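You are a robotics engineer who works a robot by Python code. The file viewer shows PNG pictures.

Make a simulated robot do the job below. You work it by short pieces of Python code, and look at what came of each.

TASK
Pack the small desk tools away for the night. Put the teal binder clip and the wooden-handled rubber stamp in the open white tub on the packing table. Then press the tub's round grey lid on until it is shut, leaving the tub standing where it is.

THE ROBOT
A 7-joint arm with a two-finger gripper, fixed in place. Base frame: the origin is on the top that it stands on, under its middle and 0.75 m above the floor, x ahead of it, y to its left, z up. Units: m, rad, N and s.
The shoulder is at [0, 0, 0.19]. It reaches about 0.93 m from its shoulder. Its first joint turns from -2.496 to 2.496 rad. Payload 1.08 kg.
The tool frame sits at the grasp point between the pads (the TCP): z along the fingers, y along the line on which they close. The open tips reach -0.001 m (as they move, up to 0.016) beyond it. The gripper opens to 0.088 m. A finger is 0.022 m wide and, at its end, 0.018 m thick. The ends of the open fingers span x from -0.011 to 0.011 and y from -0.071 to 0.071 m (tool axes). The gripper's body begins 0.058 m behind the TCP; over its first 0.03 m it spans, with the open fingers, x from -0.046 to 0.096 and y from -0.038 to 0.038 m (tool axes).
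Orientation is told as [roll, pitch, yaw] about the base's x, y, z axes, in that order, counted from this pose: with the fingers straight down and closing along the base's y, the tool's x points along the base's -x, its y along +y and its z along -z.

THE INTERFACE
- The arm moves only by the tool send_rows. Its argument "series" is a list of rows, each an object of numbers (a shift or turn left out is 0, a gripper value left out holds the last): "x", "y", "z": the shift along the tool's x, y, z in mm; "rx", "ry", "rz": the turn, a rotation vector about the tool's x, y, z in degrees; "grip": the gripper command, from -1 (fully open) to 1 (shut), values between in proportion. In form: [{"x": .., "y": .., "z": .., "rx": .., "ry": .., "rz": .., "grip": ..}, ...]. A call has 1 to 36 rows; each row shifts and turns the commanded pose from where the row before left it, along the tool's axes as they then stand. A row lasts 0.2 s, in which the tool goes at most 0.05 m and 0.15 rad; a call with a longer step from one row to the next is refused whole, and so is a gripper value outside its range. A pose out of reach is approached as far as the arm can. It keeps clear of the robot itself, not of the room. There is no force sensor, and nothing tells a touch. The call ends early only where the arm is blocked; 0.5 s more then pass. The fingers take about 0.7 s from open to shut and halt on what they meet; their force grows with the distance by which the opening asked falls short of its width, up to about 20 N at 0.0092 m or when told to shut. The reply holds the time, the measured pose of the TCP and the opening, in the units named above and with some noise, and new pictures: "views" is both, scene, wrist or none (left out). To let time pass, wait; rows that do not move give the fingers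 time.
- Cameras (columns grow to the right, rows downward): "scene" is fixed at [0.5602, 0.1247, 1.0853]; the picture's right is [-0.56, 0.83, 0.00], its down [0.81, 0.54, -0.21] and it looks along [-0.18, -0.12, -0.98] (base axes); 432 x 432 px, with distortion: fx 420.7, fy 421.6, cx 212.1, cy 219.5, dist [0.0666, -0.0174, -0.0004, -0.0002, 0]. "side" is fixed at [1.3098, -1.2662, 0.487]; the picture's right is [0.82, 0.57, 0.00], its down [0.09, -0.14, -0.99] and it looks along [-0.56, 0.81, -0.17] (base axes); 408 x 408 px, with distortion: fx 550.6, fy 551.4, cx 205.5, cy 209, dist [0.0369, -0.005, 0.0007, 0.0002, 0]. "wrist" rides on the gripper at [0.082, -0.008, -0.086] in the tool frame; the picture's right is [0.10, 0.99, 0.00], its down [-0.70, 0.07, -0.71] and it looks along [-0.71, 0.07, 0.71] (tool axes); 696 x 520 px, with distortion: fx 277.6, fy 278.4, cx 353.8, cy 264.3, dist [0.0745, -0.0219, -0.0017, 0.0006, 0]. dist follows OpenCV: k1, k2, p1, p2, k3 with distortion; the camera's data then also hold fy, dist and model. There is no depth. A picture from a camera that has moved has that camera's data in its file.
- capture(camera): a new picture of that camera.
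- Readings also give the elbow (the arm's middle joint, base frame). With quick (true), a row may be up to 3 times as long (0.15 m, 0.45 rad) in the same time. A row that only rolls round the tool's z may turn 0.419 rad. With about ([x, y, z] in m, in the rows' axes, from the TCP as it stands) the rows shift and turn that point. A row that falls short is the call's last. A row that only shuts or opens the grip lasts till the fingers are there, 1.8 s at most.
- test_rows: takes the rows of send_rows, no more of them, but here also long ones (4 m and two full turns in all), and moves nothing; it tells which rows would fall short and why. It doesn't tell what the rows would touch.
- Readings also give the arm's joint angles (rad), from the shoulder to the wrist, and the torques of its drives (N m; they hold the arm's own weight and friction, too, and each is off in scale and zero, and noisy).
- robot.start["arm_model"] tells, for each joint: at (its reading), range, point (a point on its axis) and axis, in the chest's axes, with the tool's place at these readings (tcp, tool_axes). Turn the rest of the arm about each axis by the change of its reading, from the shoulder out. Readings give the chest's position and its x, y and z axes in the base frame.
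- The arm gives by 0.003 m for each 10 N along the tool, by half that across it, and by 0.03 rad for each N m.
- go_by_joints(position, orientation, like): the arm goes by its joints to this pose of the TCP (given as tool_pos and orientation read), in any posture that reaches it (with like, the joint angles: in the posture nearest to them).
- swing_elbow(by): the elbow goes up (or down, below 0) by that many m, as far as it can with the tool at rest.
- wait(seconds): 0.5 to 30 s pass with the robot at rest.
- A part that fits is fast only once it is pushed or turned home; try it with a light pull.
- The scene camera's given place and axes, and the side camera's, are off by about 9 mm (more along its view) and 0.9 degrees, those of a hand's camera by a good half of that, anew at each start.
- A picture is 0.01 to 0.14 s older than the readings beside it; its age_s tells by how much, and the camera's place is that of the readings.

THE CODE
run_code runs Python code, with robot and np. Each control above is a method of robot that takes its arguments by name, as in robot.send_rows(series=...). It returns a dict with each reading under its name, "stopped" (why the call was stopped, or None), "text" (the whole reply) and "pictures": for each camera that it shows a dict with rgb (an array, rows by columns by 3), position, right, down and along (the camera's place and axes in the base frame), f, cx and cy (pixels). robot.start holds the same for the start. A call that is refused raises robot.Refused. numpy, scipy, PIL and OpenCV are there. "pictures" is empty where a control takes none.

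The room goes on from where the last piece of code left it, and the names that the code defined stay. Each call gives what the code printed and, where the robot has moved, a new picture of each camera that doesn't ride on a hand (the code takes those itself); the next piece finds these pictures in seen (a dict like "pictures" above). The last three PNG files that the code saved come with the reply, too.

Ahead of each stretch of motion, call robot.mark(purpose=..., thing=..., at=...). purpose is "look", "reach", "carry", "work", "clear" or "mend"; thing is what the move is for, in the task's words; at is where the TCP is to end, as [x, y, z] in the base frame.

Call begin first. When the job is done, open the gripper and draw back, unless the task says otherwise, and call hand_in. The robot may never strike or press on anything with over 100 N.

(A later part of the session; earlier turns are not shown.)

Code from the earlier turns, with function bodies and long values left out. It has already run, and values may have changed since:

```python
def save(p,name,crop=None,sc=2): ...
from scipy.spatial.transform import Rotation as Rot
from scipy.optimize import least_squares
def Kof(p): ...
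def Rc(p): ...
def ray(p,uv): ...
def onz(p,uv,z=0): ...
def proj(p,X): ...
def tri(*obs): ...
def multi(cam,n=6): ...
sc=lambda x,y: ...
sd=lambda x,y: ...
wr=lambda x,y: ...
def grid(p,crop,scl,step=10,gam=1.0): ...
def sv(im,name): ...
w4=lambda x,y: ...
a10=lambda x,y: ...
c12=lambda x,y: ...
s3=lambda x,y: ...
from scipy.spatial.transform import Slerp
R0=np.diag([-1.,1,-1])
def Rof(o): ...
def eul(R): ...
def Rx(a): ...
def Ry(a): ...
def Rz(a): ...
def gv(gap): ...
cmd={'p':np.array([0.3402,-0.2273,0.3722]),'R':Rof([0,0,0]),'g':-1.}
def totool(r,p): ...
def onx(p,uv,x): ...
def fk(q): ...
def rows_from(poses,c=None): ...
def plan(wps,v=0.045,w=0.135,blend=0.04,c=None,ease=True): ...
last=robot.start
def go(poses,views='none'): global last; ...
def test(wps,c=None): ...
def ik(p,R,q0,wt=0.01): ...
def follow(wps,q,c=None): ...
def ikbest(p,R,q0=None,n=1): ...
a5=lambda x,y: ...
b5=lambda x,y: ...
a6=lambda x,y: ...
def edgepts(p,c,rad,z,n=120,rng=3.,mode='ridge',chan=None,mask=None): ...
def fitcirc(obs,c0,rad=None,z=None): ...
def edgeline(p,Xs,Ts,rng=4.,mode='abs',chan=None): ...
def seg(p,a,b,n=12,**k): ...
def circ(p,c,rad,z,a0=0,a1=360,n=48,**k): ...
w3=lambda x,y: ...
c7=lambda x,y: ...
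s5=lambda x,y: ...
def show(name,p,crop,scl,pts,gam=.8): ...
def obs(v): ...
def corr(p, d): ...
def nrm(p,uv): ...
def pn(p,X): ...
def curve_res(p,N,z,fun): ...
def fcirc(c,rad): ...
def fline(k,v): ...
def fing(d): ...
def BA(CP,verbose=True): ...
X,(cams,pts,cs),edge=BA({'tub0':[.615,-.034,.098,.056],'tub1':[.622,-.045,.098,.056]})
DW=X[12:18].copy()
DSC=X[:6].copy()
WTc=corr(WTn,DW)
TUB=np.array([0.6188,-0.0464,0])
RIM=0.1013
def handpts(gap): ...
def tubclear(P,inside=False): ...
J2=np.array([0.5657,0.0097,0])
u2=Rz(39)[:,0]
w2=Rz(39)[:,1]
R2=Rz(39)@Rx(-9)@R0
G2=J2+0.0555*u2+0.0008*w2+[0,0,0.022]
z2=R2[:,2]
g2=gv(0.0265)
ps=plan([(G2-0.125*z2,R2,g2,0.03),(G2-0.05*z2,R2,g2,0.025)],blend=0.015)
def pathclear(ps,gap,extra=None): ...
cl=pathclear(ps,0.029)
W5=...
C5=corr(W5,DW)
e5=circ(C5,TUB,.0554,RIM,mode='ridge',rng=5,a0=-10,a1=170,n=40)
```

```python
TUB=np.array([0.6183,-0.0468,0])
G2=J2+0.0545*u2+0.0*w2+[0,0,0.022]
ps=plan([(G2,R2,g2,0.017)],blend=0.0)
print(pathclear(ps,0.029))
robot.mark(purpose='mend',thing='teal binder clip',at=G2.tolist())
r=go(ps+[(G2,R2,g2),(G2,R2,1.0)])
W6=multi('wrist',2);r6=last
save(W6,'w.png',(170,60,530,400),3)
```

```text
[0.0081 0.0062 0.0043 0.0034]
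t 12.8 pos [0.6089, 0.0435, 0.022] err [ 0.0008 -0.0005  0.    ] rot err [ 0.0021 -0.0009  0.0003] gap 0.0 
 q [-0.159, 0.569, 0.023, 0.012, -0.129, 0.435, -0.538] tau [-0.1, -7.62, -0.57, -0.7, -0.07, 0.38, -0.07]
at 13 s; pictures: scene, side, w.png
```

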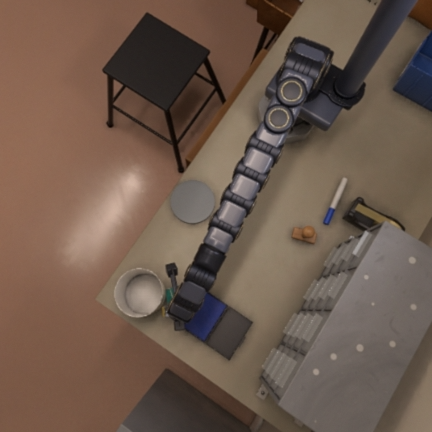

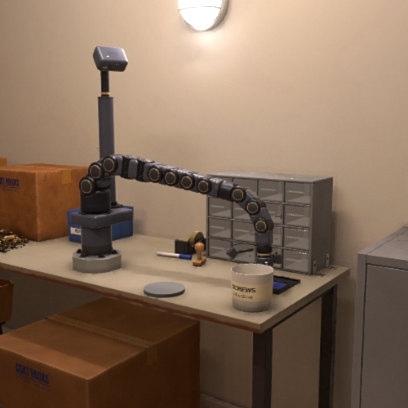

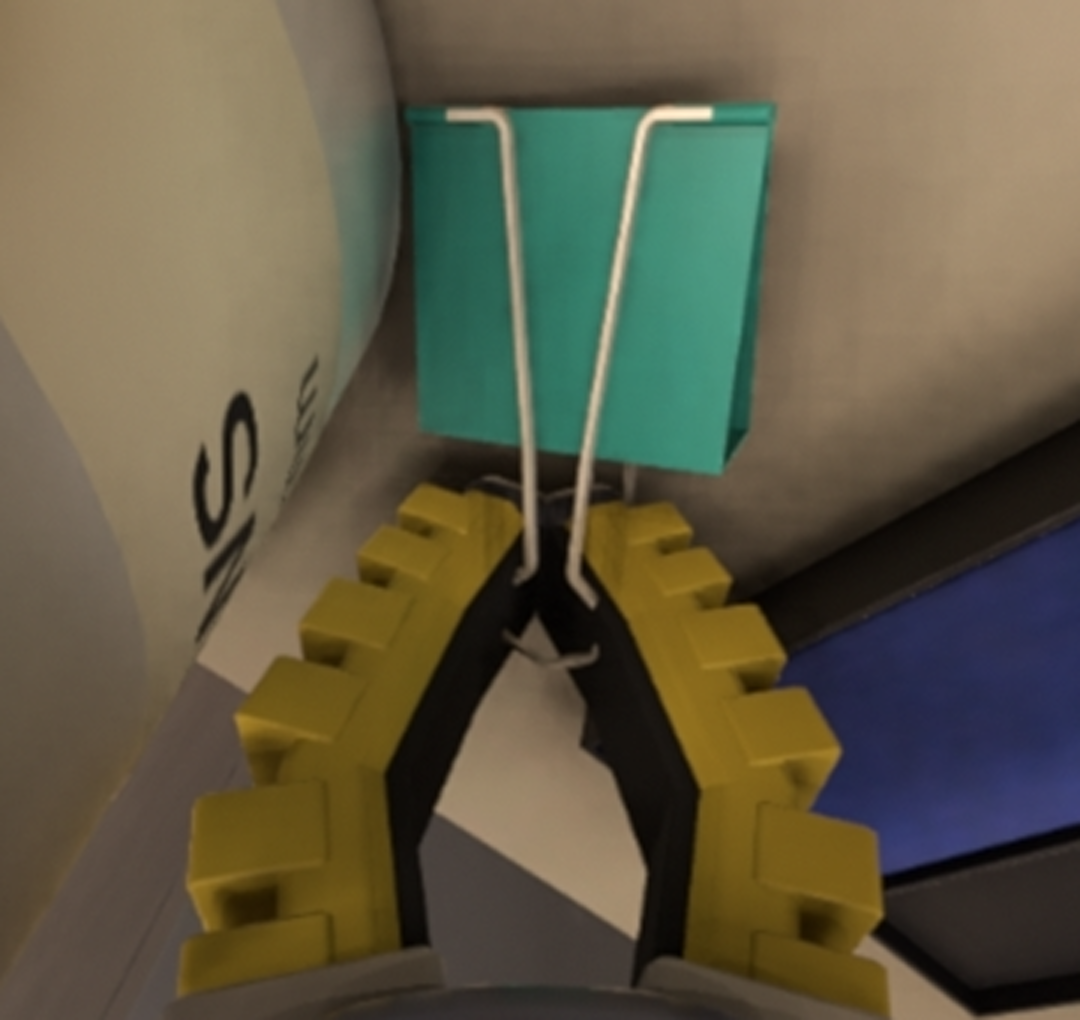

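```python
P1=G2+[-0.022,0.010,0.032]
ps=plan([(G2+[-0.004,0.005,0.014],R2,1.0,0.012),(P1,R2,1.0,0.015)],blend=0.01)
robot.mark(purpose='mend',thing='teal binder clip',at=P1.tolist())
r=go(ps)
W7=multi('wrist',1);r7=last
robot.wait(seconds=0.8)
W7b=multi('wrist',1)
sv(np.hstack([grid(W7,(230,60,470,330),3,step=20),grid(W7b,(230,60,470,330),3,step=20)]),'w.png')
```

```text
t 14.2 pos [0.585, 0.0535, 0.0549] err [-0.0011 -0.0005  0.0009] rot err [ 0.0041 -0.0018  0.0003] gap 0.0 
 q [-0.182, 0.482, 0.026, 0.126, -0.154, 0.372, -0.487] tau [0.04, -9.6, -0.55, -2.63, -0.15, -0.02, -0.1]
at 15 s; pictures: scene, side, w.png
```

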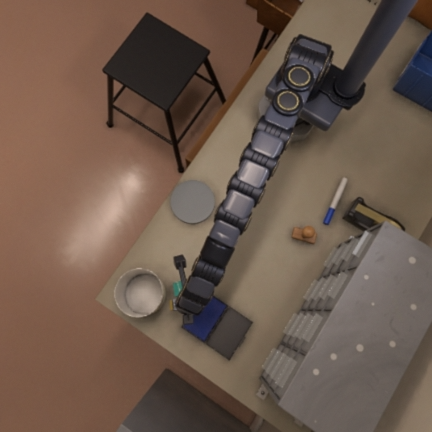

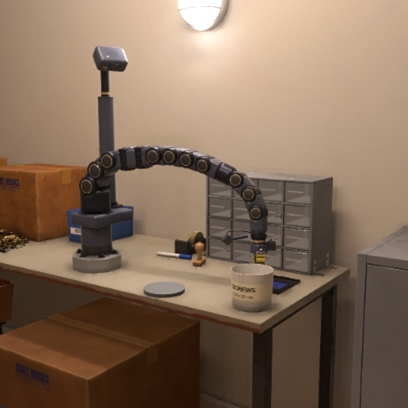

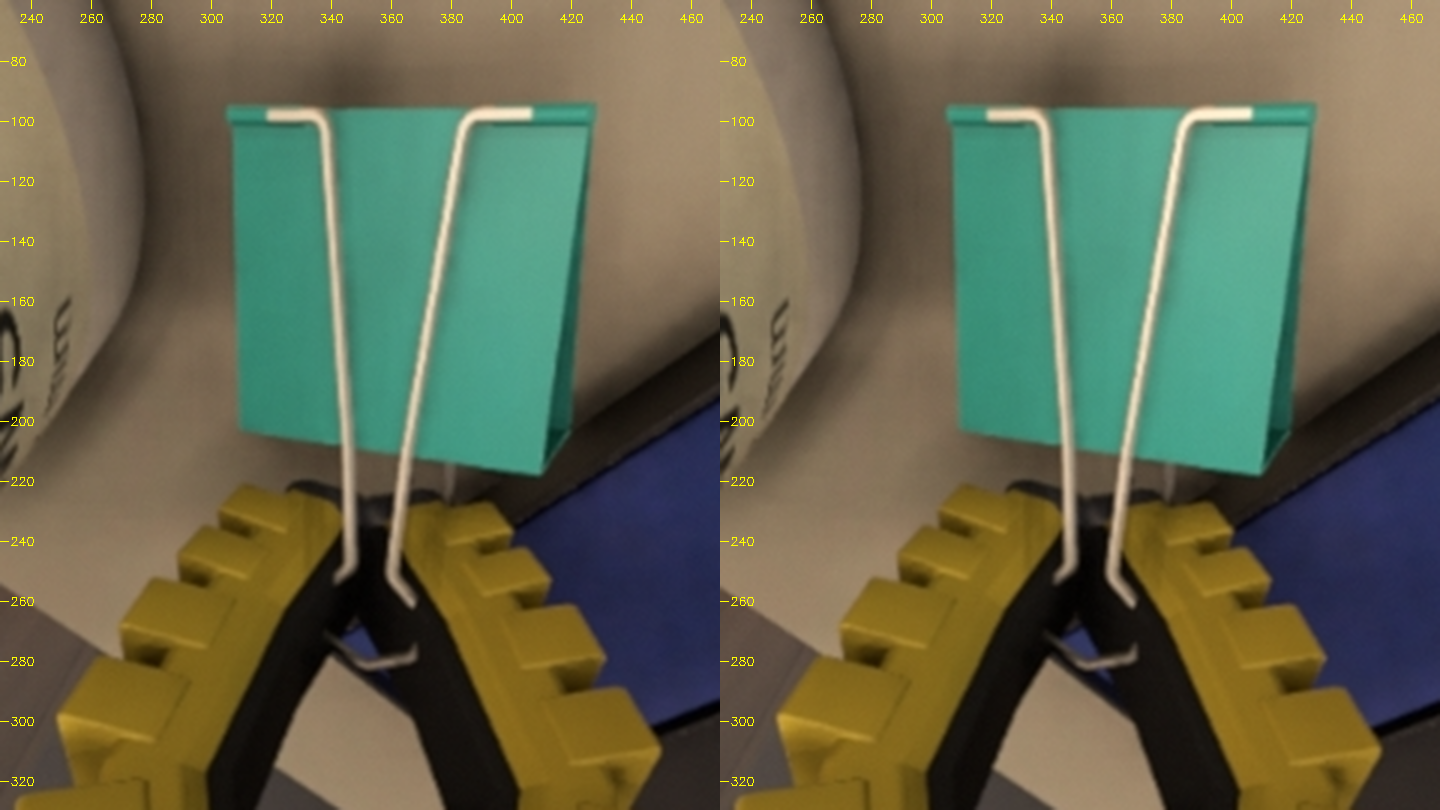

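```python
g3=lambda x,y:((x+.5)/3-.5+230,(y+.5)/3-.5+60)
CM=np.array([[0,-.0205,.003],[0,.0205,.003],[.0335,.0205,.0165],[.0335,-.0205,.0165],[.061,0,.028],[.048,-.003,.0225],[.048,.003,.0225],[.037,.0205,0]])
UV=np.array([g3(*a) for a in [(227,106),(596,104),(541,475),(240,430),(368,665),(351,568),(393,572),(572,431)]])
N=nrm(W7,UV)
def f(x): return ((pn(WTc,CM@(Rot.from_rotvec(x[3:]).as_matrix()@R0).T+x[:3])-N)*277).ravel()
rr=least_squares(f,[0.054,0,0.02,0,0,0],loss='soft_l1');print(rr.x,rr.fun.round(1))
Rcl=Rot.from_rotvec(rr.x[3:]).as_matrix()@R0
CL=np.r_[CM,[[.037,-.0205,0],[.067,0,0],[.059,.009,0],[.059,-.009,0],[0,.0205,0],[0,-.0205,0]]]@Rcl.T+rr.x[:3];print(CL)
for tilt in (12,14,16):
  for roll in (0,6):
    for off in (0.022,0.026,0.030):
        R=Rz(0)@Ry(-tilt)@Rx(roll)@R0
        low=(CL@R.T)[:,2].min();P=TUB+[off,0.002*roll/6,0.005-low]
        a=tubclear(handpts(0.024)@R.T+P).min();b=tubclear(CL@R.T+P).min()
        print(tilt,roll,off,'z',P[2].round(4),'hand',a.round(4),'clip',b.round(4),'jaw',((CL@R.T+P)[:2]-TUB).ravel(),end=' ');test([(P+[-0.02,0,0.11],R,1),(P,R,1)])
```

```text
[ 0.059  -0.0001  0.0154 -0.3941  0.03   -0.195 ] [ 0.7 -0.1 -0.4  0.2  0.2  0.2 -1.   0.2 -0.4  0.1  0.3 -0.6  0.1  0.8
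  0.3 -1.7]
[[ 0.0551 -0.0198  0.0205]
 [ 0.0626  0.0173  0.0047]
 [ 0.0288  0.0188 -0.008 ]
 [ 0.0213 -0.0183  0.0077]
 [-0.0027  0.0012 -0.011 ]
 [ 0.0099 -0.002  -0.0047]
 [ 0.011   0.0035 -0.007 ]
 [ 0.0265  0.0257  0.0072]
 [ 0.019  -0.0114  0.0229]
 [-0.0067  0.013   0.0148]
 [ 0.0028  0.0196  0.0114]
 [-0.0005  0.0033  0.0183]
 [ 0.0628  0.0185  0.0075]
 [ 0.0553 -0.0186  0.0233]]
12 0 0.022 z 0.0392 hand 0.0059 clip 0.0097 jaw [-0.0276 -0.0198  0.0078 -0.0382  0.0173  0.0216] every row is in reach
12 0 0.026 z 0.0392 hand 0.0029 clip 0.0132 jaw [-0.0236 -0.0198  0.0078 -0.0342  0.0173  0.0216] every row is in reach
12 0 0.03 z 0.0392 hand -0.0003 clip 0.0103 jaw [-0.0196 -0.0198  0.0078 -0.0302  0.0173  0.0216] would fall short: row 2 (row 2: the arm can't take that pose from this posture; short by 0.012 m and 0.0 rad; no clear posture reaches the last pose from here; it does with the tool turned by [0.175, -0.192, 0.035] rad about the base axes)
12 6 0.022 z 0.041 hand 0.0048 clip 0.0082 jaw [-0.0272 -0.0155  0.0076 -0.0386  0.0197  0.0252] every row is in reach
12 6 0.026 z 0.041 hand 0.0018 clip 0.0116 jaw [-0.0232 -0.0155  0.0076 -0.0346  0.0197  0.0252] would fall short: row 2 (row 2: the arm can't take that pose from this posture; short by 0.005 m and 0.0 rad; no clear posture reaches the last pose from here; it does with the tool turned by [-0.262, 0.0, -0.052] rad about the base axes)
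12 6 0.03 z 0.041 hand -0.0008 clip 0.0095 jaw [-0.0192 -0.0155  0.0076 -0.0306  0.0197  0.0252] would fall short: row 2 (row 2: the arm can't take that pose from this posture; short by 0.016 m and 0.0 rad; no clear posture reaches the last pose from here; it does with the tool turned by [0.192, -0.192, 0.017] rad about the base axes)
14 0 0.022 z 0.0409 hand 0.0059 clip 0.0103 jaw [-0.0265 -0.0198  0.0077 -0.0376  0.0173  0.0212] every row is in reach
14 0 0.026 z 0.0409 hand 0.0028 clip 0.0138 jaw [-0.0225 -0.0198  0.0077 -0.0336  0.0173  0.0212] every row is in reach
14 0 0.03 z 0.0409 hand -0.0004 clip 0.01 jaw [-0.0185 -0.0198  0.0077 -0.0296  0.0173  0.0212] every row is in reach
14 6 0.022 z 0.0427 hand 0.0048 clip 0.0088 jaw [-0.026  -0.0155  0.0076 -0.038   0.0197  0.0248] every row is in reach
14 6 0.026 z 0.0427 hand 0.0019 clip 0.0122 jaw [-0.022  -0.0155  0.0076 -0.034   0.0197  0.0248] every row is in reach
14 6 0.03 z 0.0427 hand -0.0008 clip 0.0092 jaw [-0.018  -0.0155  0.0076 -0.03    0.0197  0.0248] every row is in reach
16 0 0.022 z 0.0426 hand 0.0058 clip 0.0111 jaw [-0.0253 -0.0198  0.0077 -0.0368  0.0173  0.0208] every row is in reach
16 0 0.026 z 0.0426 hand 0.0028 clip 0.0134 jaw [-0.0213 -0.0198  0.0077 -0.0328  0.0173  0.0208] every row is in reach
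16 0 0.03 z 0.0426 hand -0.0004 clip 0.0096 jaw [-0.0173 -0.0198  0.0077 -0.0288  0.0173  0.0208] every row is in reach
16 6 0.022 z 0.0443 hand 0.0048 clip 0.0094 jaw [-0.0248 -0.0155  0.0076 -0.0374  0.0197  0.0243] every row is in reach
16 6 0.026 z 0.0443 hand 0.0019 clip 0.0126 jaw [-0.0208 -0.0155  0.0076 -0.0334  0.0197  0.0243] every row is in reach
16 6 0.03 z 0.0443 hand -0.0008 clip 0.0089 jaw [-0.0168 -0.0155  0.0076 -0.0294  0.0197  0.0243] every row is in reach
at 15 s; pictures: scene, side
```

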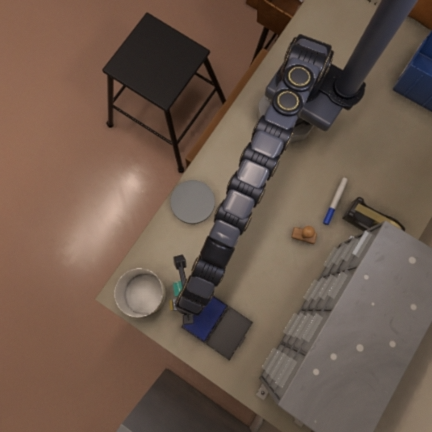

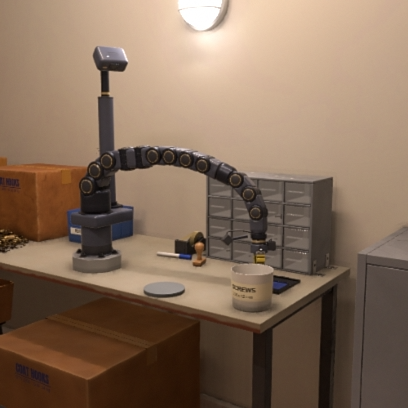

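```python
Rin=Ry(-14)@R0
Pin=TUB+[0.0235,0,0.0400]
wps=[(np.array([0.590,0.050,0.155]),Rz(25)@Rx(-5)@Ry(-5)@R0,1.0,0.035),(TUB+[0.016,0.0,0.158],Rin,1.0,0.035),(TUB+[0.018,0,0.10],Rin,1.0,0.028),(Pin,Rin,1.0,0.02)]
ps=plan(wps,blend=0.022)
print(len(ps),robot.test_rows(series=rows_from(ps))['text'])
cl=pathclear(ps,0.01,CL);print(cl)
if cl.min()>0.004:
    robot.mark(purpose='carry',thing='teal binder clip',at=Pin.tolist())
    r=go(ps);W8=multi('wrist',2);r8=last
    save(W8,'w.png',None,2)
```

```text
13 every row is in reach
[0.0189 0.0189 0.0203 0.0308 0.024  0.0229 0.0241 0.014  0.0086 0.0086
 0.0092 0.01   0.0089]
t 18.0 pos [0.6401, -0.0462, 0.0414] err [-0.0017  0.0006  0.0014] rot err [-0.0019  0.0043  0.0005] gap 0.0 
 q [-0.159, 0.576, 0.162, -0.009, 0.093, 0.407, -0.18] tau [0.26, -8.1, 0.3, -1.52, 0.04, 0.28, -0.09]
at 18 s; pictures: scene, side, w.png
```

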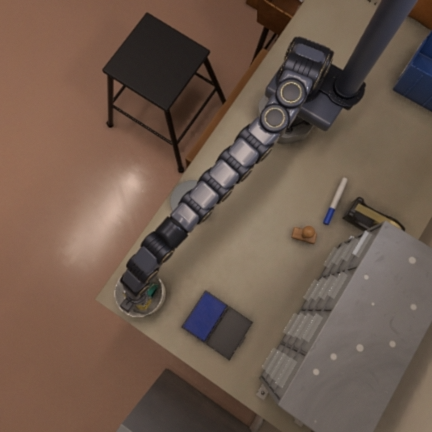

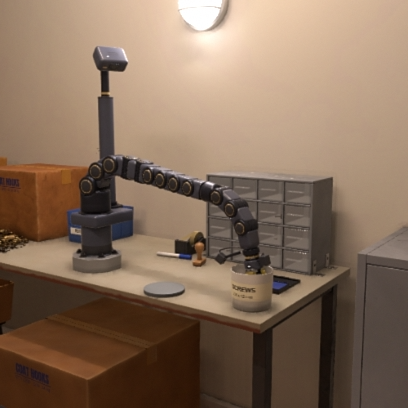

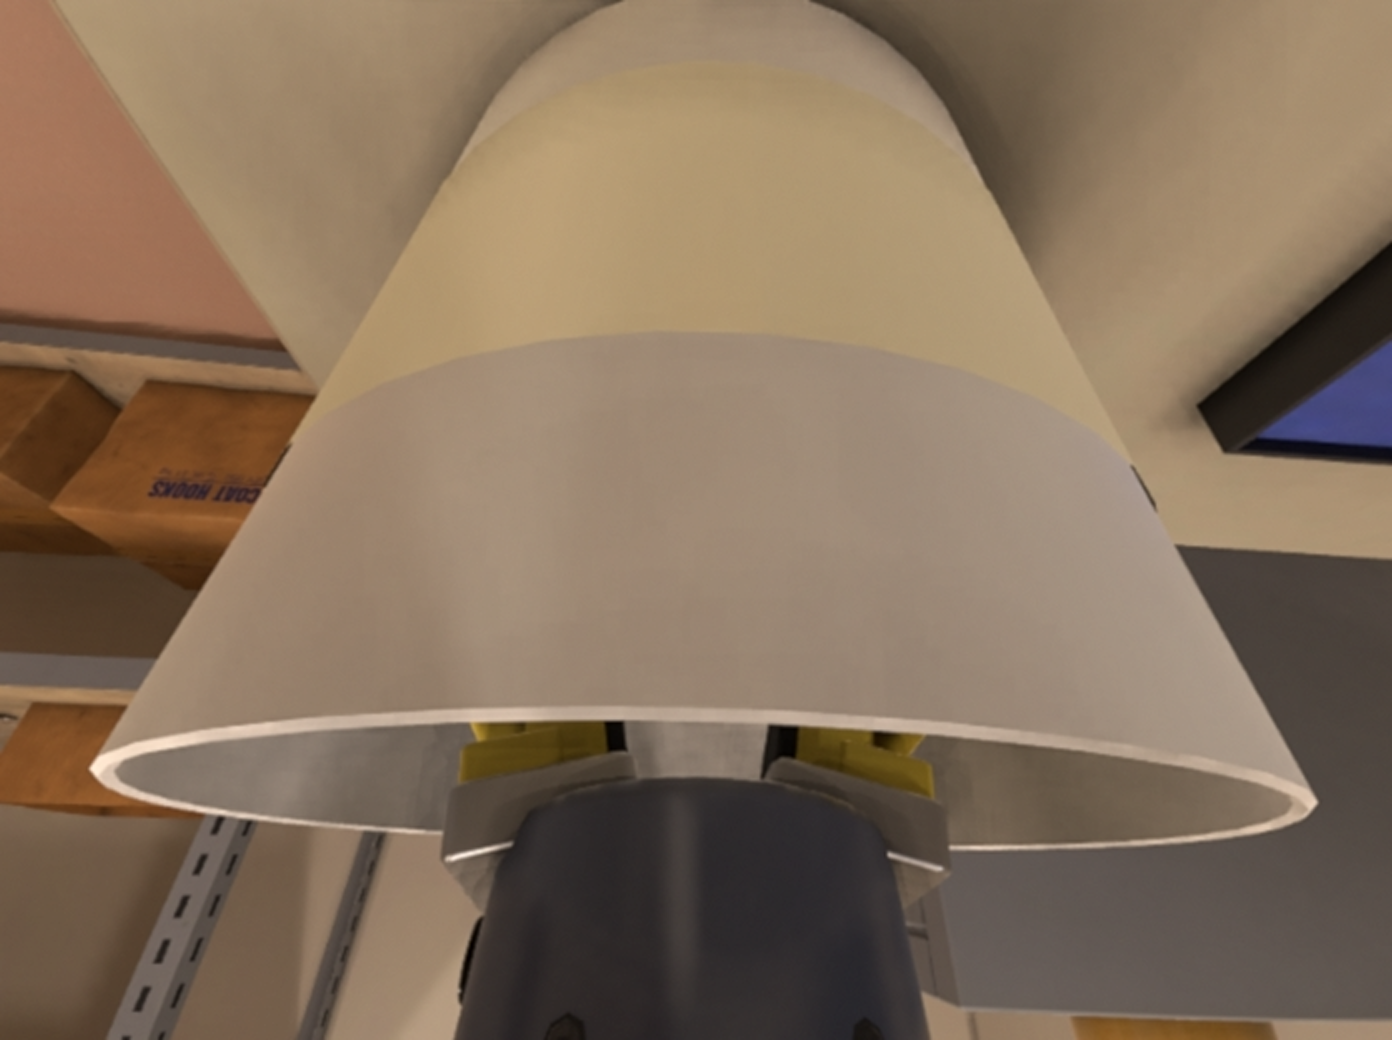

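```python
go_=gv(0.0245)
Pup=TUB+[0.008,0,0.145]
robot.mark(purpose='clear',thing='teal binder clip',at=Pup.tolist())
c=dict(cmd);c['g']=go_
ps=[(Pin,Rin,go_),(Pin,Rin,go_)]+plan([(TUB+[0.018,0,0.075],Rin,go_,0.02),(Pup,Rin,go_,0.035)],blend=0.015,c=c)
print(pathclear(ps,0.026))
r=go(ps);W9=multi('wrist',3);r9=last
save(W9,'w.png',None,2)
```

```text
[0.0041 0.0041 0.0041 0.0054 0.0082 0.0118 0.0252]
t 20.1 pos [0.6246, -0.045, 0.1457] err [-0.0017  0.0018  0.0007] rot err [-0.001  -0.0027  0.0018] gap 0.0268 
 q [-0.202, 0.449, 0.195, 0.086, -0.042, 0.398, -0.18] tau [0.26, -10.0, -1.27, -2.97, 0.06, -0.1, -0.04]
at 20 s; pictures: scene, side, w.png
```

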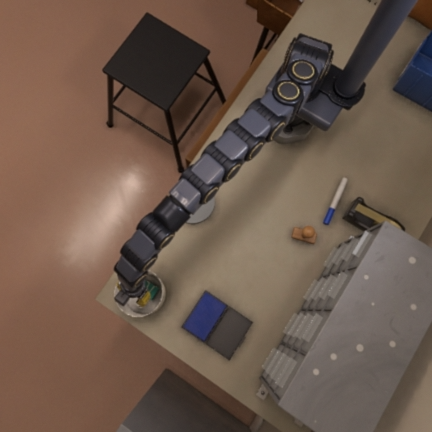

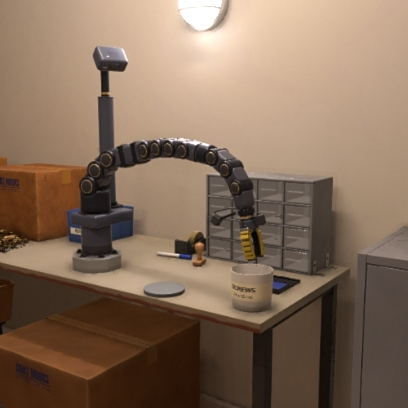

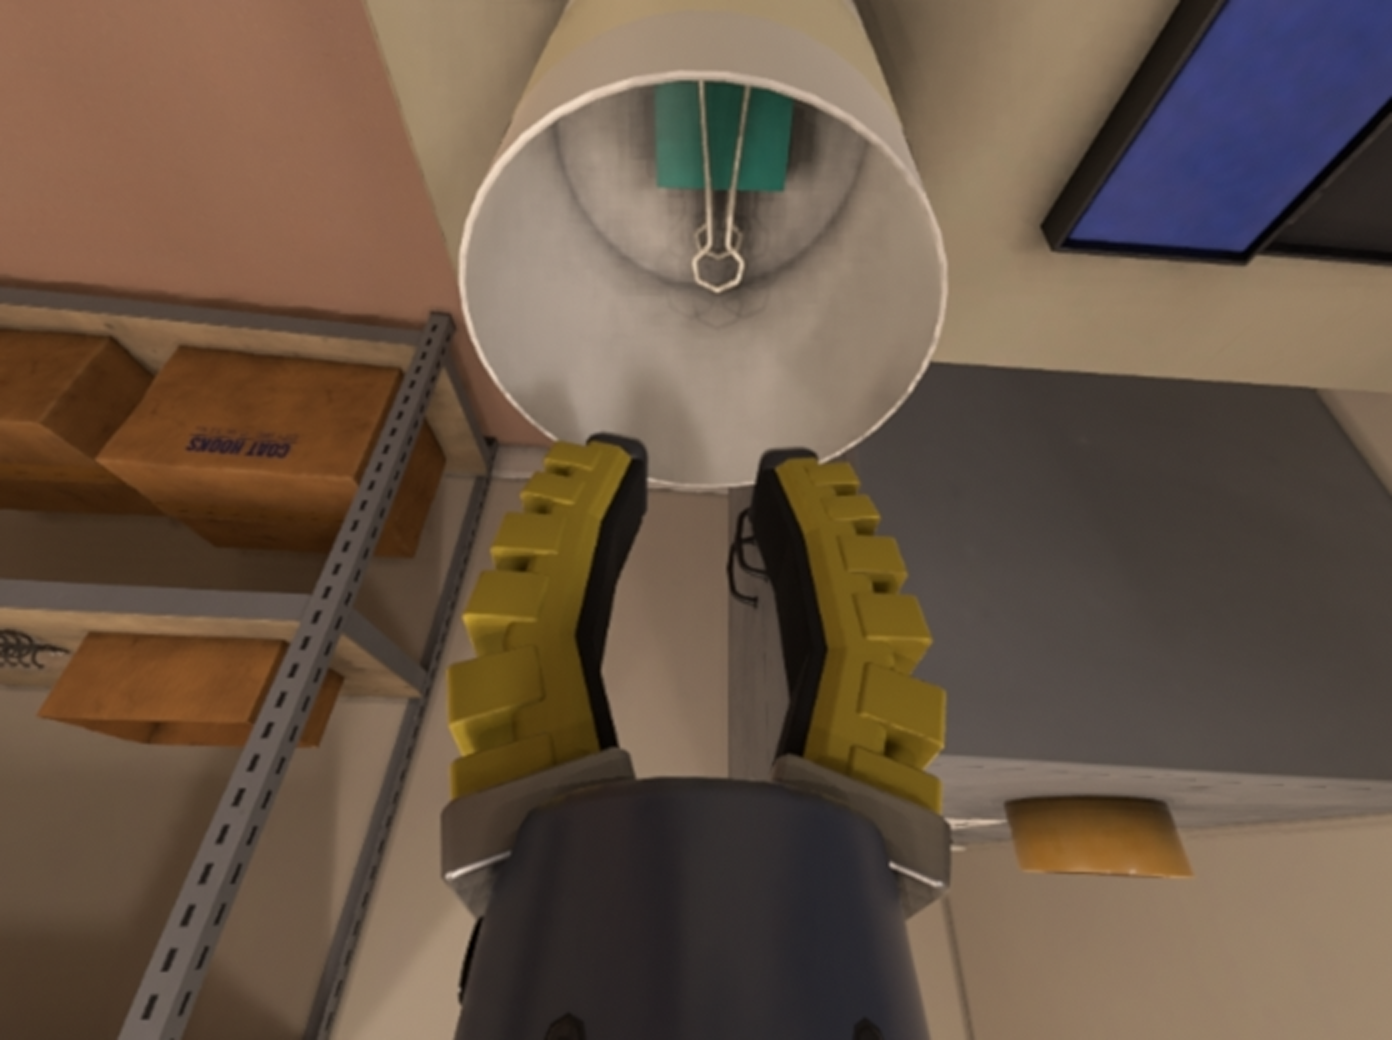

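```python
C9=corr(W9,DW)
e9=circ(C9,TUB,.0554,RIM,mode='ridge',rng=5,a0=40,a1=320,n=60)
print(len(e9),fitcirc([(C9,e9)],np.array([.618,-.046,.1,.055]),rad=0.0554))
for n,a,z in [('sA',(657,187),.0185),('sB',(784,192),.0185),('le',(716,291),.030),('lowend',(717,258),.003)]: print(n,onz(C9,wr(*a),z)-TUB)
CS,CD=cams['SC'],cams['SD']
k16=lambda x,y:((x+.5)/16-.5+280,(y+.5)/16-.5+210)
b12=lambda x,y:((x+.5)/12-.5+135,(y+.5)/12-.5+230)
K,e=tri((CS,k16(459,350)),(CD,b12(773,197)));print('knob',K,e)
print('knob dia',200/16*np.linalg.norm(K-CS['position'])/421, 113/12*np.linalg.norm(K-CD['position'])/551)
SB=np.array([onz(CS,k16(*a),0.015) for a in [(226,270),(186,432),(550,542),(595,378)]]);print(SB,SB.mean(0),np.degrees(np.arctan2(*((SB[2]+SB[3]-SB[0]-SB[1])[1::-1]))))
for z in (0,.01,.02,.03,.04,.05,.06,.07): print(z,(proj(CD,[K[0],K[1],z])[0]-[135,230]+.5)*12)
```

```text
60 (array([ 0.6187, -0.0465,  0.1017,  0.0554]), 0.06534073995346709)
sA [ 0.0077 -0.0163  0.0185]
sB [0.005  0.0254 0.0185]
le [0.0347 0.0062 0.03  ]
lowend [0.0398 0.0067 0.003 ]
knob [0.2648 0.2164 0.0639] [array([0. , 0.4]), array([-0.2, -0.1])]
knob dia 0.032265220256940785 0.031861453288832706
[[0.2597 0.1816 0.015 ]
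 [0.2864 0.1902 0.015 ]
 [0.2693 0.2488 0.015 ]
 [0.2419 0.2411 0.015 ]] [0.2643 0.2154 0.015 ] 106.48217434661956
0 [770.8463 417.4301]
0.01 [770.8146 383.0213]
0.02 [770.7828 348.557 ]
0.03 [770.7509 314.0368]
0.04 [770.7188 279.4605]
0.05 [770.6865 244.8276]
0.06 [770.6542 210.1378]
0.07 [770.6216 175.3909]
at 20 s; pictures: none, as the robot has not moved
```

```python
TUB=np.array([0.6186,-0.0466,0]);RIM=0.1015
Rst=Rz(16.5)@Ry(-2)@R0
Gs=np.array([0.2648,0.216,0.063])-0.003*Rst[:,0]
gs=gv(0.048)
ps=plan([(np.array([0.56,0.0,0.16]),Rz(3)@Ry(-12)@R0,gv(0.03)),(Gs+[0.01,-0.01,0.095],Rst,gs),(Gs+[-0.002,0,0.058],Rst,gs,0.03)],blend=0.03)
print(len(ps),robot.test_rows(series=rows_from(ps))['text'],pathclear(ps,0.035)[:4])
robot.mark(purpose='reach',thing='wooden-handled rubber stamp',at=Gs.tolist())
r=go(ps);W10=multi('wrist',3);r10=last;print(r['elbow'])
save(W10,'w.png',None,2)
```

```text
12 every row is in reach [0.0319 0.0319 0.0371 0.0499]
t 23.1 pos [0.2628, 0.2171, 0.1198] err [-0.0029  0.0002 -0.0013] rot err [-0.0013 -0.0026 -0.0041] gap 0.049 
 q [-0.702, 0.192, 0.003, 0.55, -0.065, 0.11, 0.476] tau [0.58, -6.31, -0.22, -1.14, -0.07, 0.01, -0.14]
[0.2116, 0.1753, 0.5041]
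at 23 s; pictures: scene, side, w.png
```

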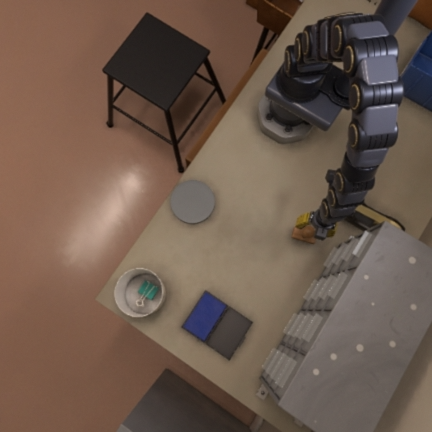

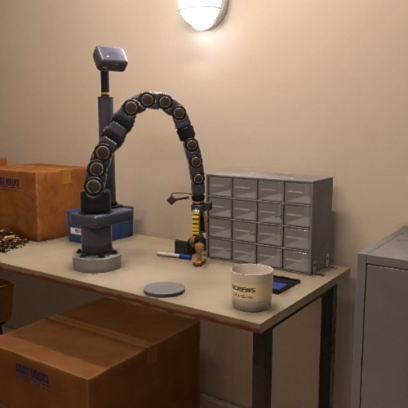

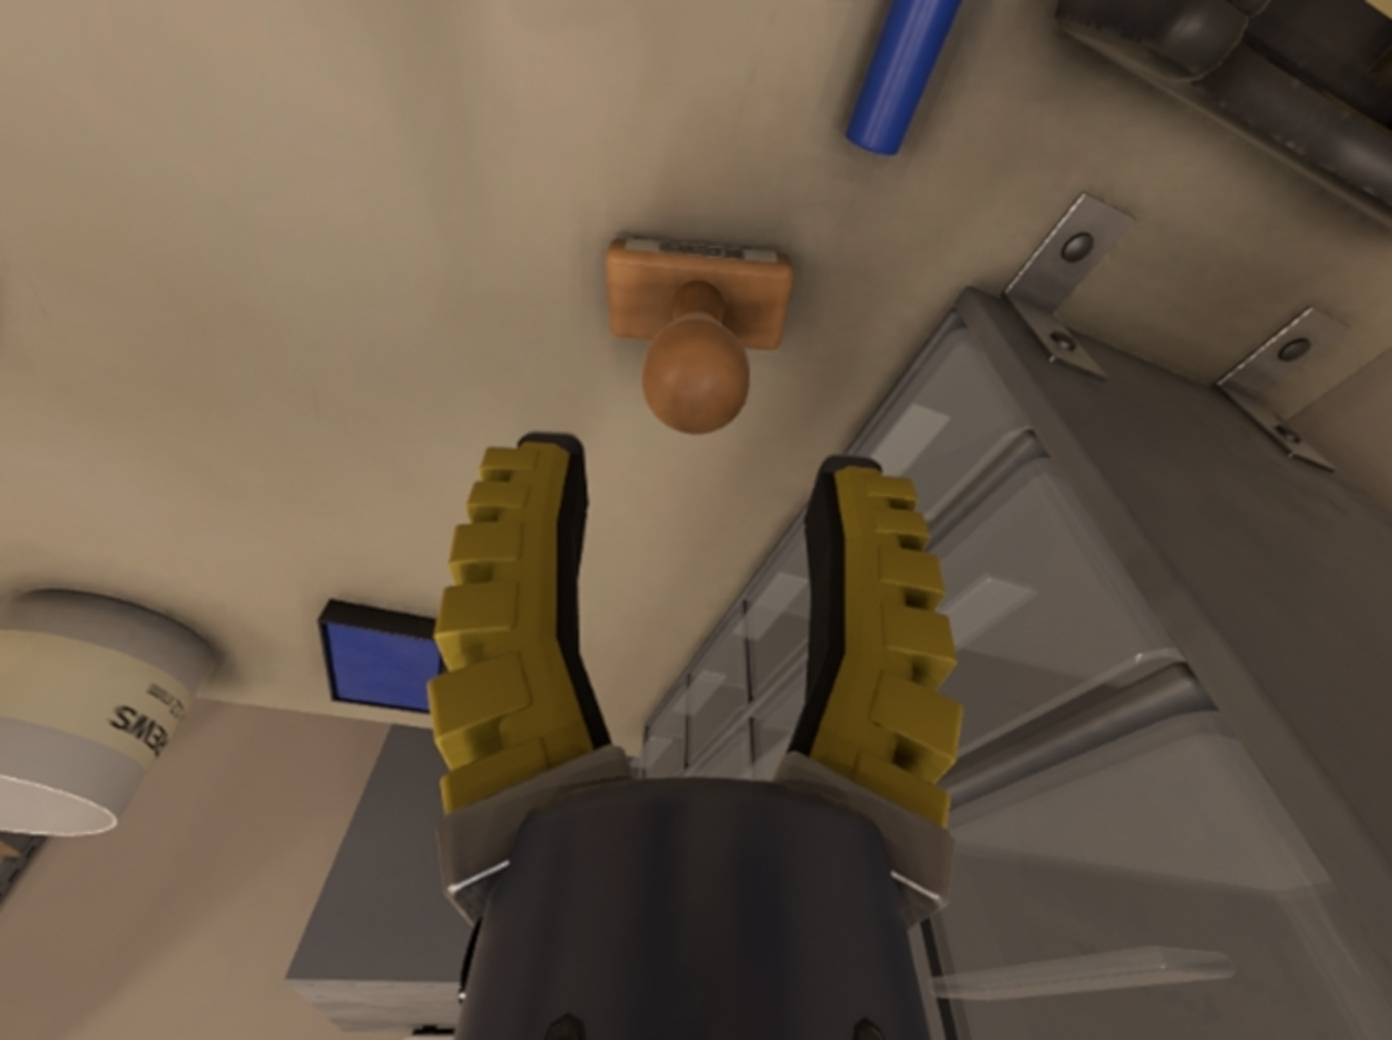

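```python
C10=corr(W10,DW)
K,e=tri((C10,wr(696,378)),(CS,k16(459,350)),(CD,b12(773,197)));print(K,e,53*np.linalg.norm(K-C10['position'])/278)
SB=np.array([onz(C10,wr(*a),0.016) for a in [(605,248),(611,336),(779,350),(794,263)]]);print(SB,SB.mean(0),np.degrees(np.arctan2(*((SB[2]+SB[3]-SB[0]-SB[1])[1::-1]))))
print(onz(C10,wr(696,378),0.064))
```

```text
[0.2648 0.2161 0.0638] [array([0.6, 0.7]), array([-0.1,  0.3]), array([-0.3, -0. ])] 0.03172424487036018
[[0.2601 0.182  0.016 ]
 [0.2882 0.191  0.016 ]
 [0.2705 0.2497 0.016 ]
 [0.2417 0.2403 0.016 ]] [0.2651 0.2158 0.016 ] 107.15089893277185
[0.2644 0.2156 0.064 ]
at 23 s; pictures: none, as the robot has not moved
```

```python
Rst=Rz(17)@Ry(-2)@R0
Gs=np.array([0.2648,0.2159,0.0625])-0.002*Rst[:,0]+[0.001,0,0]
ps=plan([(Gs,Rst,gs,0.022)],blend=0)+[(Gs,Rst,gs),(Gs,Rst,gv(0.014))]
robot.mark(purpose='reach',thing='wooden-handled rubber stamp',at=Gs.tolist())
r=go(ps);W11=multi('wrist',2);r11=last
save(W11,'w.png',(170,100,530,420),3)
```

```text
t 24.8 pos [0.2701, 0.219, 0.0622] err [ 0.0024  0.0025 -0.0004] rot err [-0.     -0.0033  0.0043] gap 0.0283 
 q [-0.689, 0.258, -0.002, 0.543, -0.072, 0.056, 0.461] tau [0.24, -6.11, -0.48, -0.68, -0.02, 0.19, -0.07]
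at 25 s; pictures: scene, side, w.png
```

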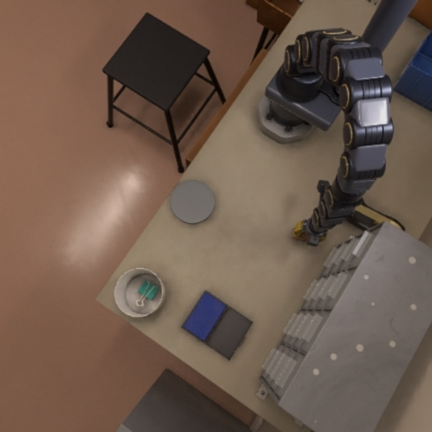

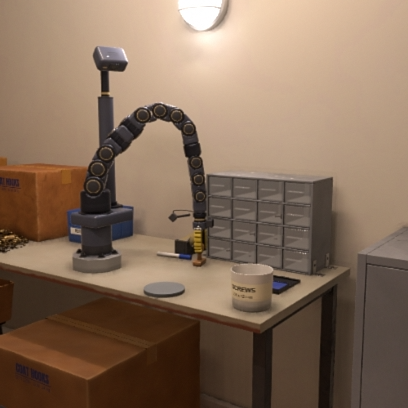

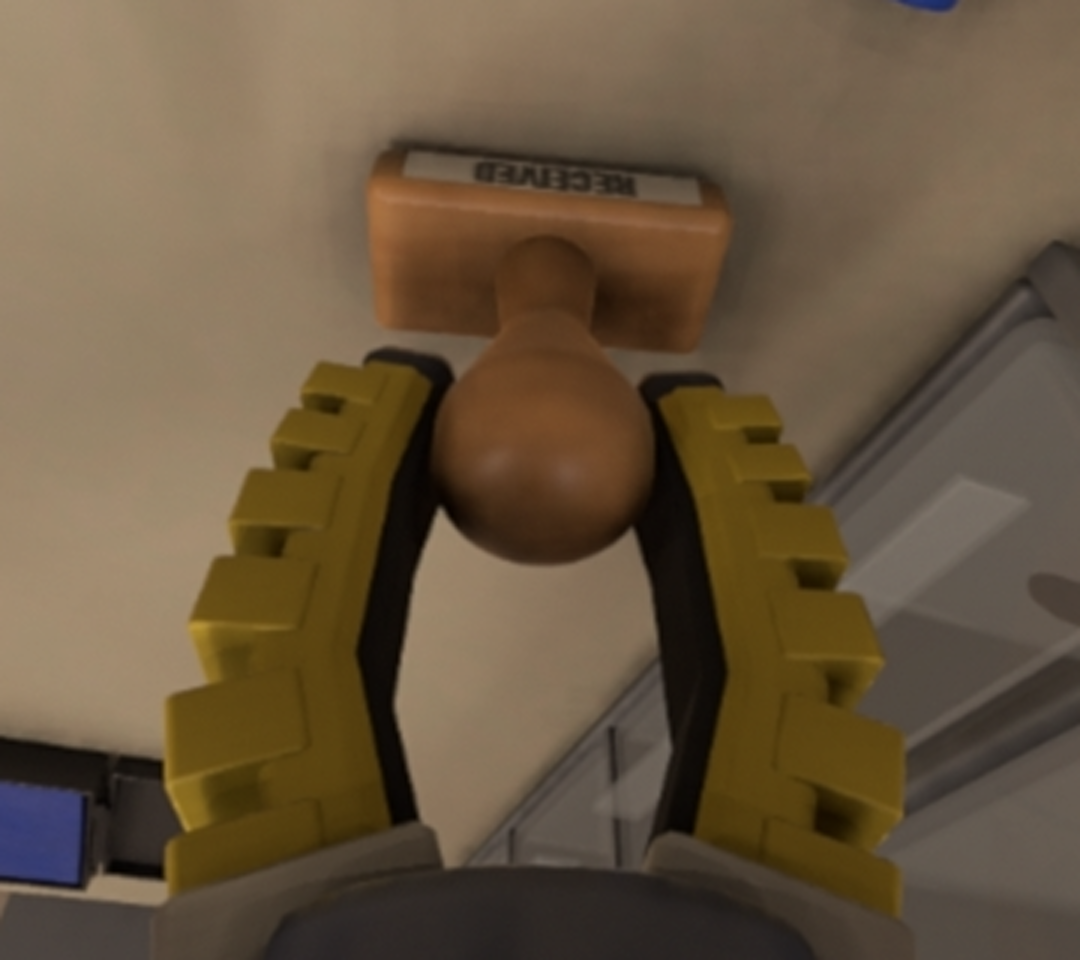

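```python
def sphere(p,rad,c0):
    return None
def knobtool(W,uvc,rpx):
    o,d=ray(WTc,uvc);return o+d*0.016/np.sin(np.arctan(rpx/278))
print(knobtool(W11,w3(543,453),111/3))
g=cmd['g']
P=Gs+[0.012,-0.012,0.05]
robot.mark(purpose='carry',thing='wooden-handled rubber stamp',at=(TUB+[-0.02,0,0.075]).tolist())
r=go(plan([(Gs+[0.002,0,0.02],Rst,g,0.02),(P,Rst,g,0.025)],blend=0.01));W12=multi('wrist',2);r12=last
sv(np.hstack([grid(W11,(260,120,440,310),4,step=20),grid(W12,(260,120,440,310),4,step=20)]),'w.png')
```

```text
[0.0031 0.0001 0.0017]
t 26.1 pos [0.281, 0.2044, 0.1116] err [ 0.0013 -0.0001 -0.001 ] rot err [ 0.0009 -0.003   0.0073] gap 0.0282 
 q [-0.642, 0.204, 0.01, 0.543, -0.098, 0.108, 0.421] tau [-0.2, -6.46, -0.57, -1.51, 0.04, -0.07, -0.05]
at 26 s; pictures: scene, side, w.png
```

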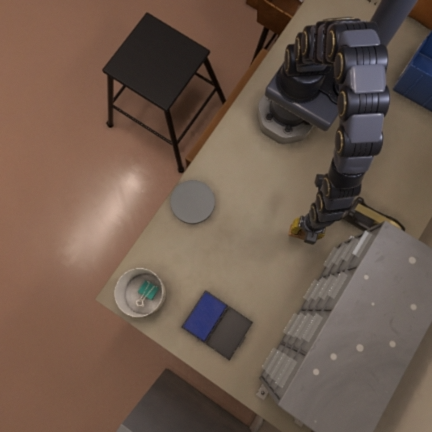

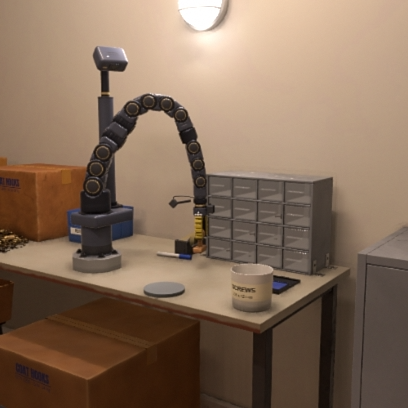

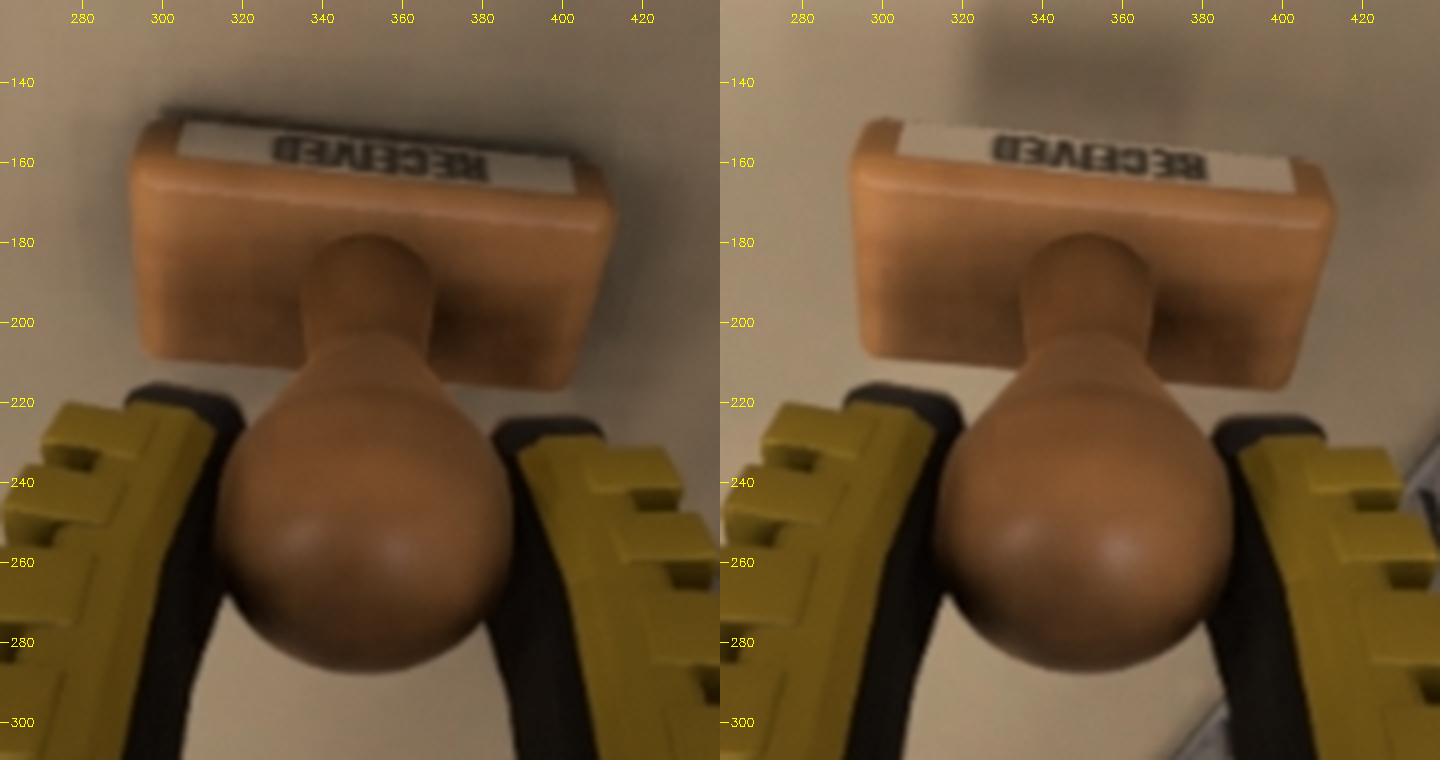

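```python
SC2=multi('scene');CS2=corr(SC2,DSC)
sv(grid(SC2,(105,258,175,328),12),'a.png')
C11=corr(W11,DW);R11=Rof(r11['orientation']);p11=np.array(r11['tool_pos'])
SBw=np.array([onz(C11,w3(*a),0.015) for a in [(366,188),(378,328),(700,354),(736,220)]])
ST=np.r_[SBw,SBw-[0,0,0.015]];ST=(ST-p11)@R11;print(ST)
for tilt in (2,3,4):
  for off in (-0.016,-0.018,-0.02):
    R=Rz(2)@Ry(-tilt)@R0;P=TUB+[off,0.001,0.076]
    B=ST@R.T+P
    print(tilt,off,'hand',tubclear(handpts(0.030)@R.T+P).min().round(4),tubclear(handpts(0.037)@R.T+P).min().round(4),'stamp',tubclear(B).min().round(4),(B[4:]-TUB).mean(0),end=' ');test([(P+[0,0,0.11],R,1),(P,R,1)])
```

```text
[[ 0.0193 -0.0322  0.0465]
 [-0.0083 -0.032   0.0476]
 [-0.0083  0.0299  0.0475]
 [ 0.0196  0.0296  0.0465]
 [ 0.0198 -0.0322  0.0615]
 [-0.0077 -0.032   0.0626]
 [-0.0077  0.0299  0.0625]
 [ 0.0202  0.0296  0.0614]]
2 -0.016 hand 0.0067 0.0049 stamp 0.0055 [-0.0199 -0.0003  0.0138] every row is in reach
2 -0.018 hand 0.0054 0.0037 stamp 0.004 [-0.0219 -0.0003  0.0138] every row is in reach
2 -0.02 hand 0.0041 0.0025 stamp 0.0024 [-0.0239 -0.0003  0.0138] every row is in reach
3 -0.016 hand 0.0064 0.0047 stamp 0.0063 [-0.0189 -0.0002  0.0138] every row is in reach
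3 -0.018 hand 0.0051 0.0035 stamp 0.0048 [-0.0209 -0.0002  0.0138] every row is in reach
3 -0.02 hand 0.0038 0.0022 stamp 0.0032 [-0.0229 -0.0002  0.0138] every row is in reach
4 -0.016 hand 0.0062 0.0045 stamp 0.0071 [-0.0178 -0.0002  0.0137] every row is in reach
4 -0.018 hand 0.0049 0.0032 stamp 0.0056 [-0.0198 -0.0002  0.0137] every row is in reach
4 -0.02 hand 0.0036 0.0019 stamp 0.0041 [-0.0218 -0.0002  0.0137] every row is in reach
at 26 s; pictures: scene, side, a.png
```

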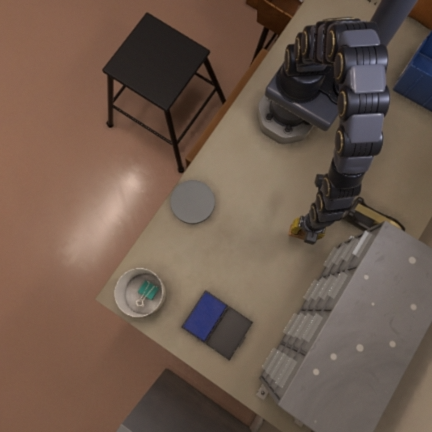

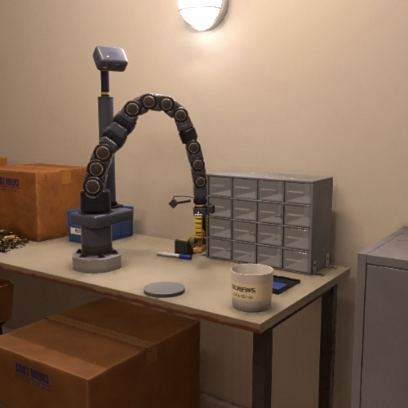

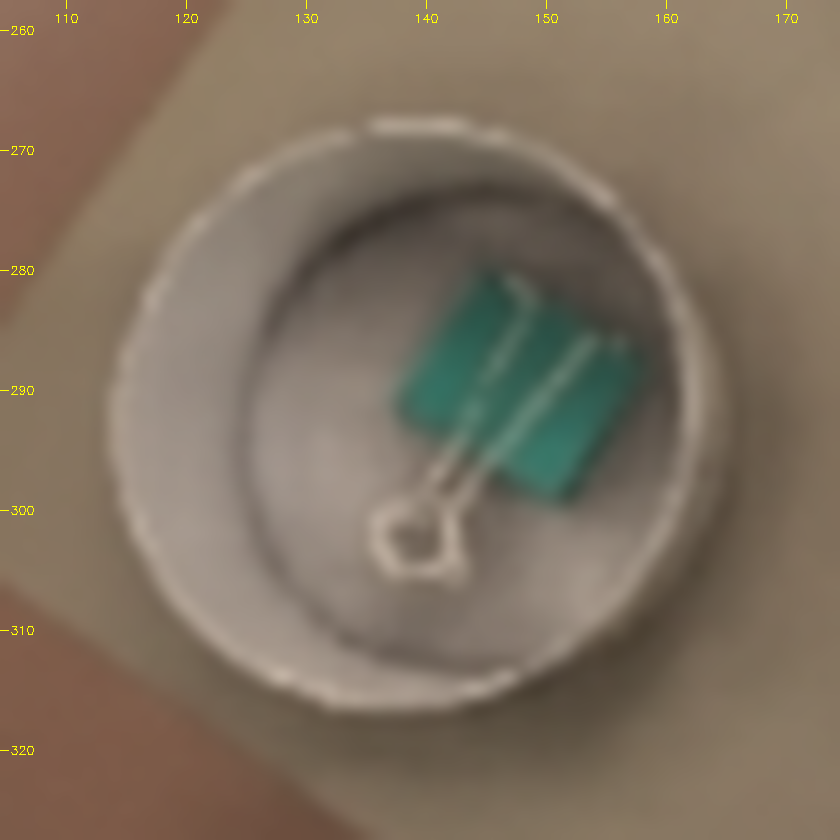

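```python
Rp=Rz(2)@Ry(-3)@R0;Pp=TUB+[-0.0185,0.001,0.076]
wps=[(np.array([0.40,0.125,0.19]),Rz(12)@Ry(-3)@R0,g),(TUB+[-0.014,0.001,0.198],Rz(2)@Ry(-4)@R0,g,0.04),(TUB+[-0.014,0.001,0.135],Rp,g,0.026),(Pp,Rp,g,0.018)]
ps=plan(wps,blend=0.025)
print(len(ps),robot.test_rows(series=rows_from(ps))['text'])
STd=np.concatenate([np.linspace(ST[i],ST[j],6) for i,j in [(4,5),(5,6),(6,7),(7,4),(0,4),(1,5),(2,6),(3,7)]])
cl=pathclear(ps,0.030,STd);print(cl)
if cl.min()>0.003:
    robot.mark(purpose='carry',thing='wooden-handled rubber stamp',at=Pp.tolist())
    r=go(ps);W13=multi('wrist',2);r13=last
    save(W13,'w.png',None,2)
```

```text
18 every row is in reach
[0.3131 0.2779 0.2409 0.2045 0.1686 0.1323 0.0967 0.0631 0.0367 0.0315
 0.0314 0.022  0.0107 0.0096 0.0082 0.0067 0.0052 0.0044]
t 30.1 pos [0.5996, -0.0455, 0.0749] err [-0.0005  0.0001 -0.0011] rot err [ 0.     -0.0006 -0.0029] gap 0.0287 
 q [-0.15, 0.527, 0.157, 0.021, 0.014, 0.475, -0.197] tau [-0.12, -8.7, -0.56, -2.02, 0.06, 0.0, -0.08]
at 30 s; pictures: scene, side, w.png
```

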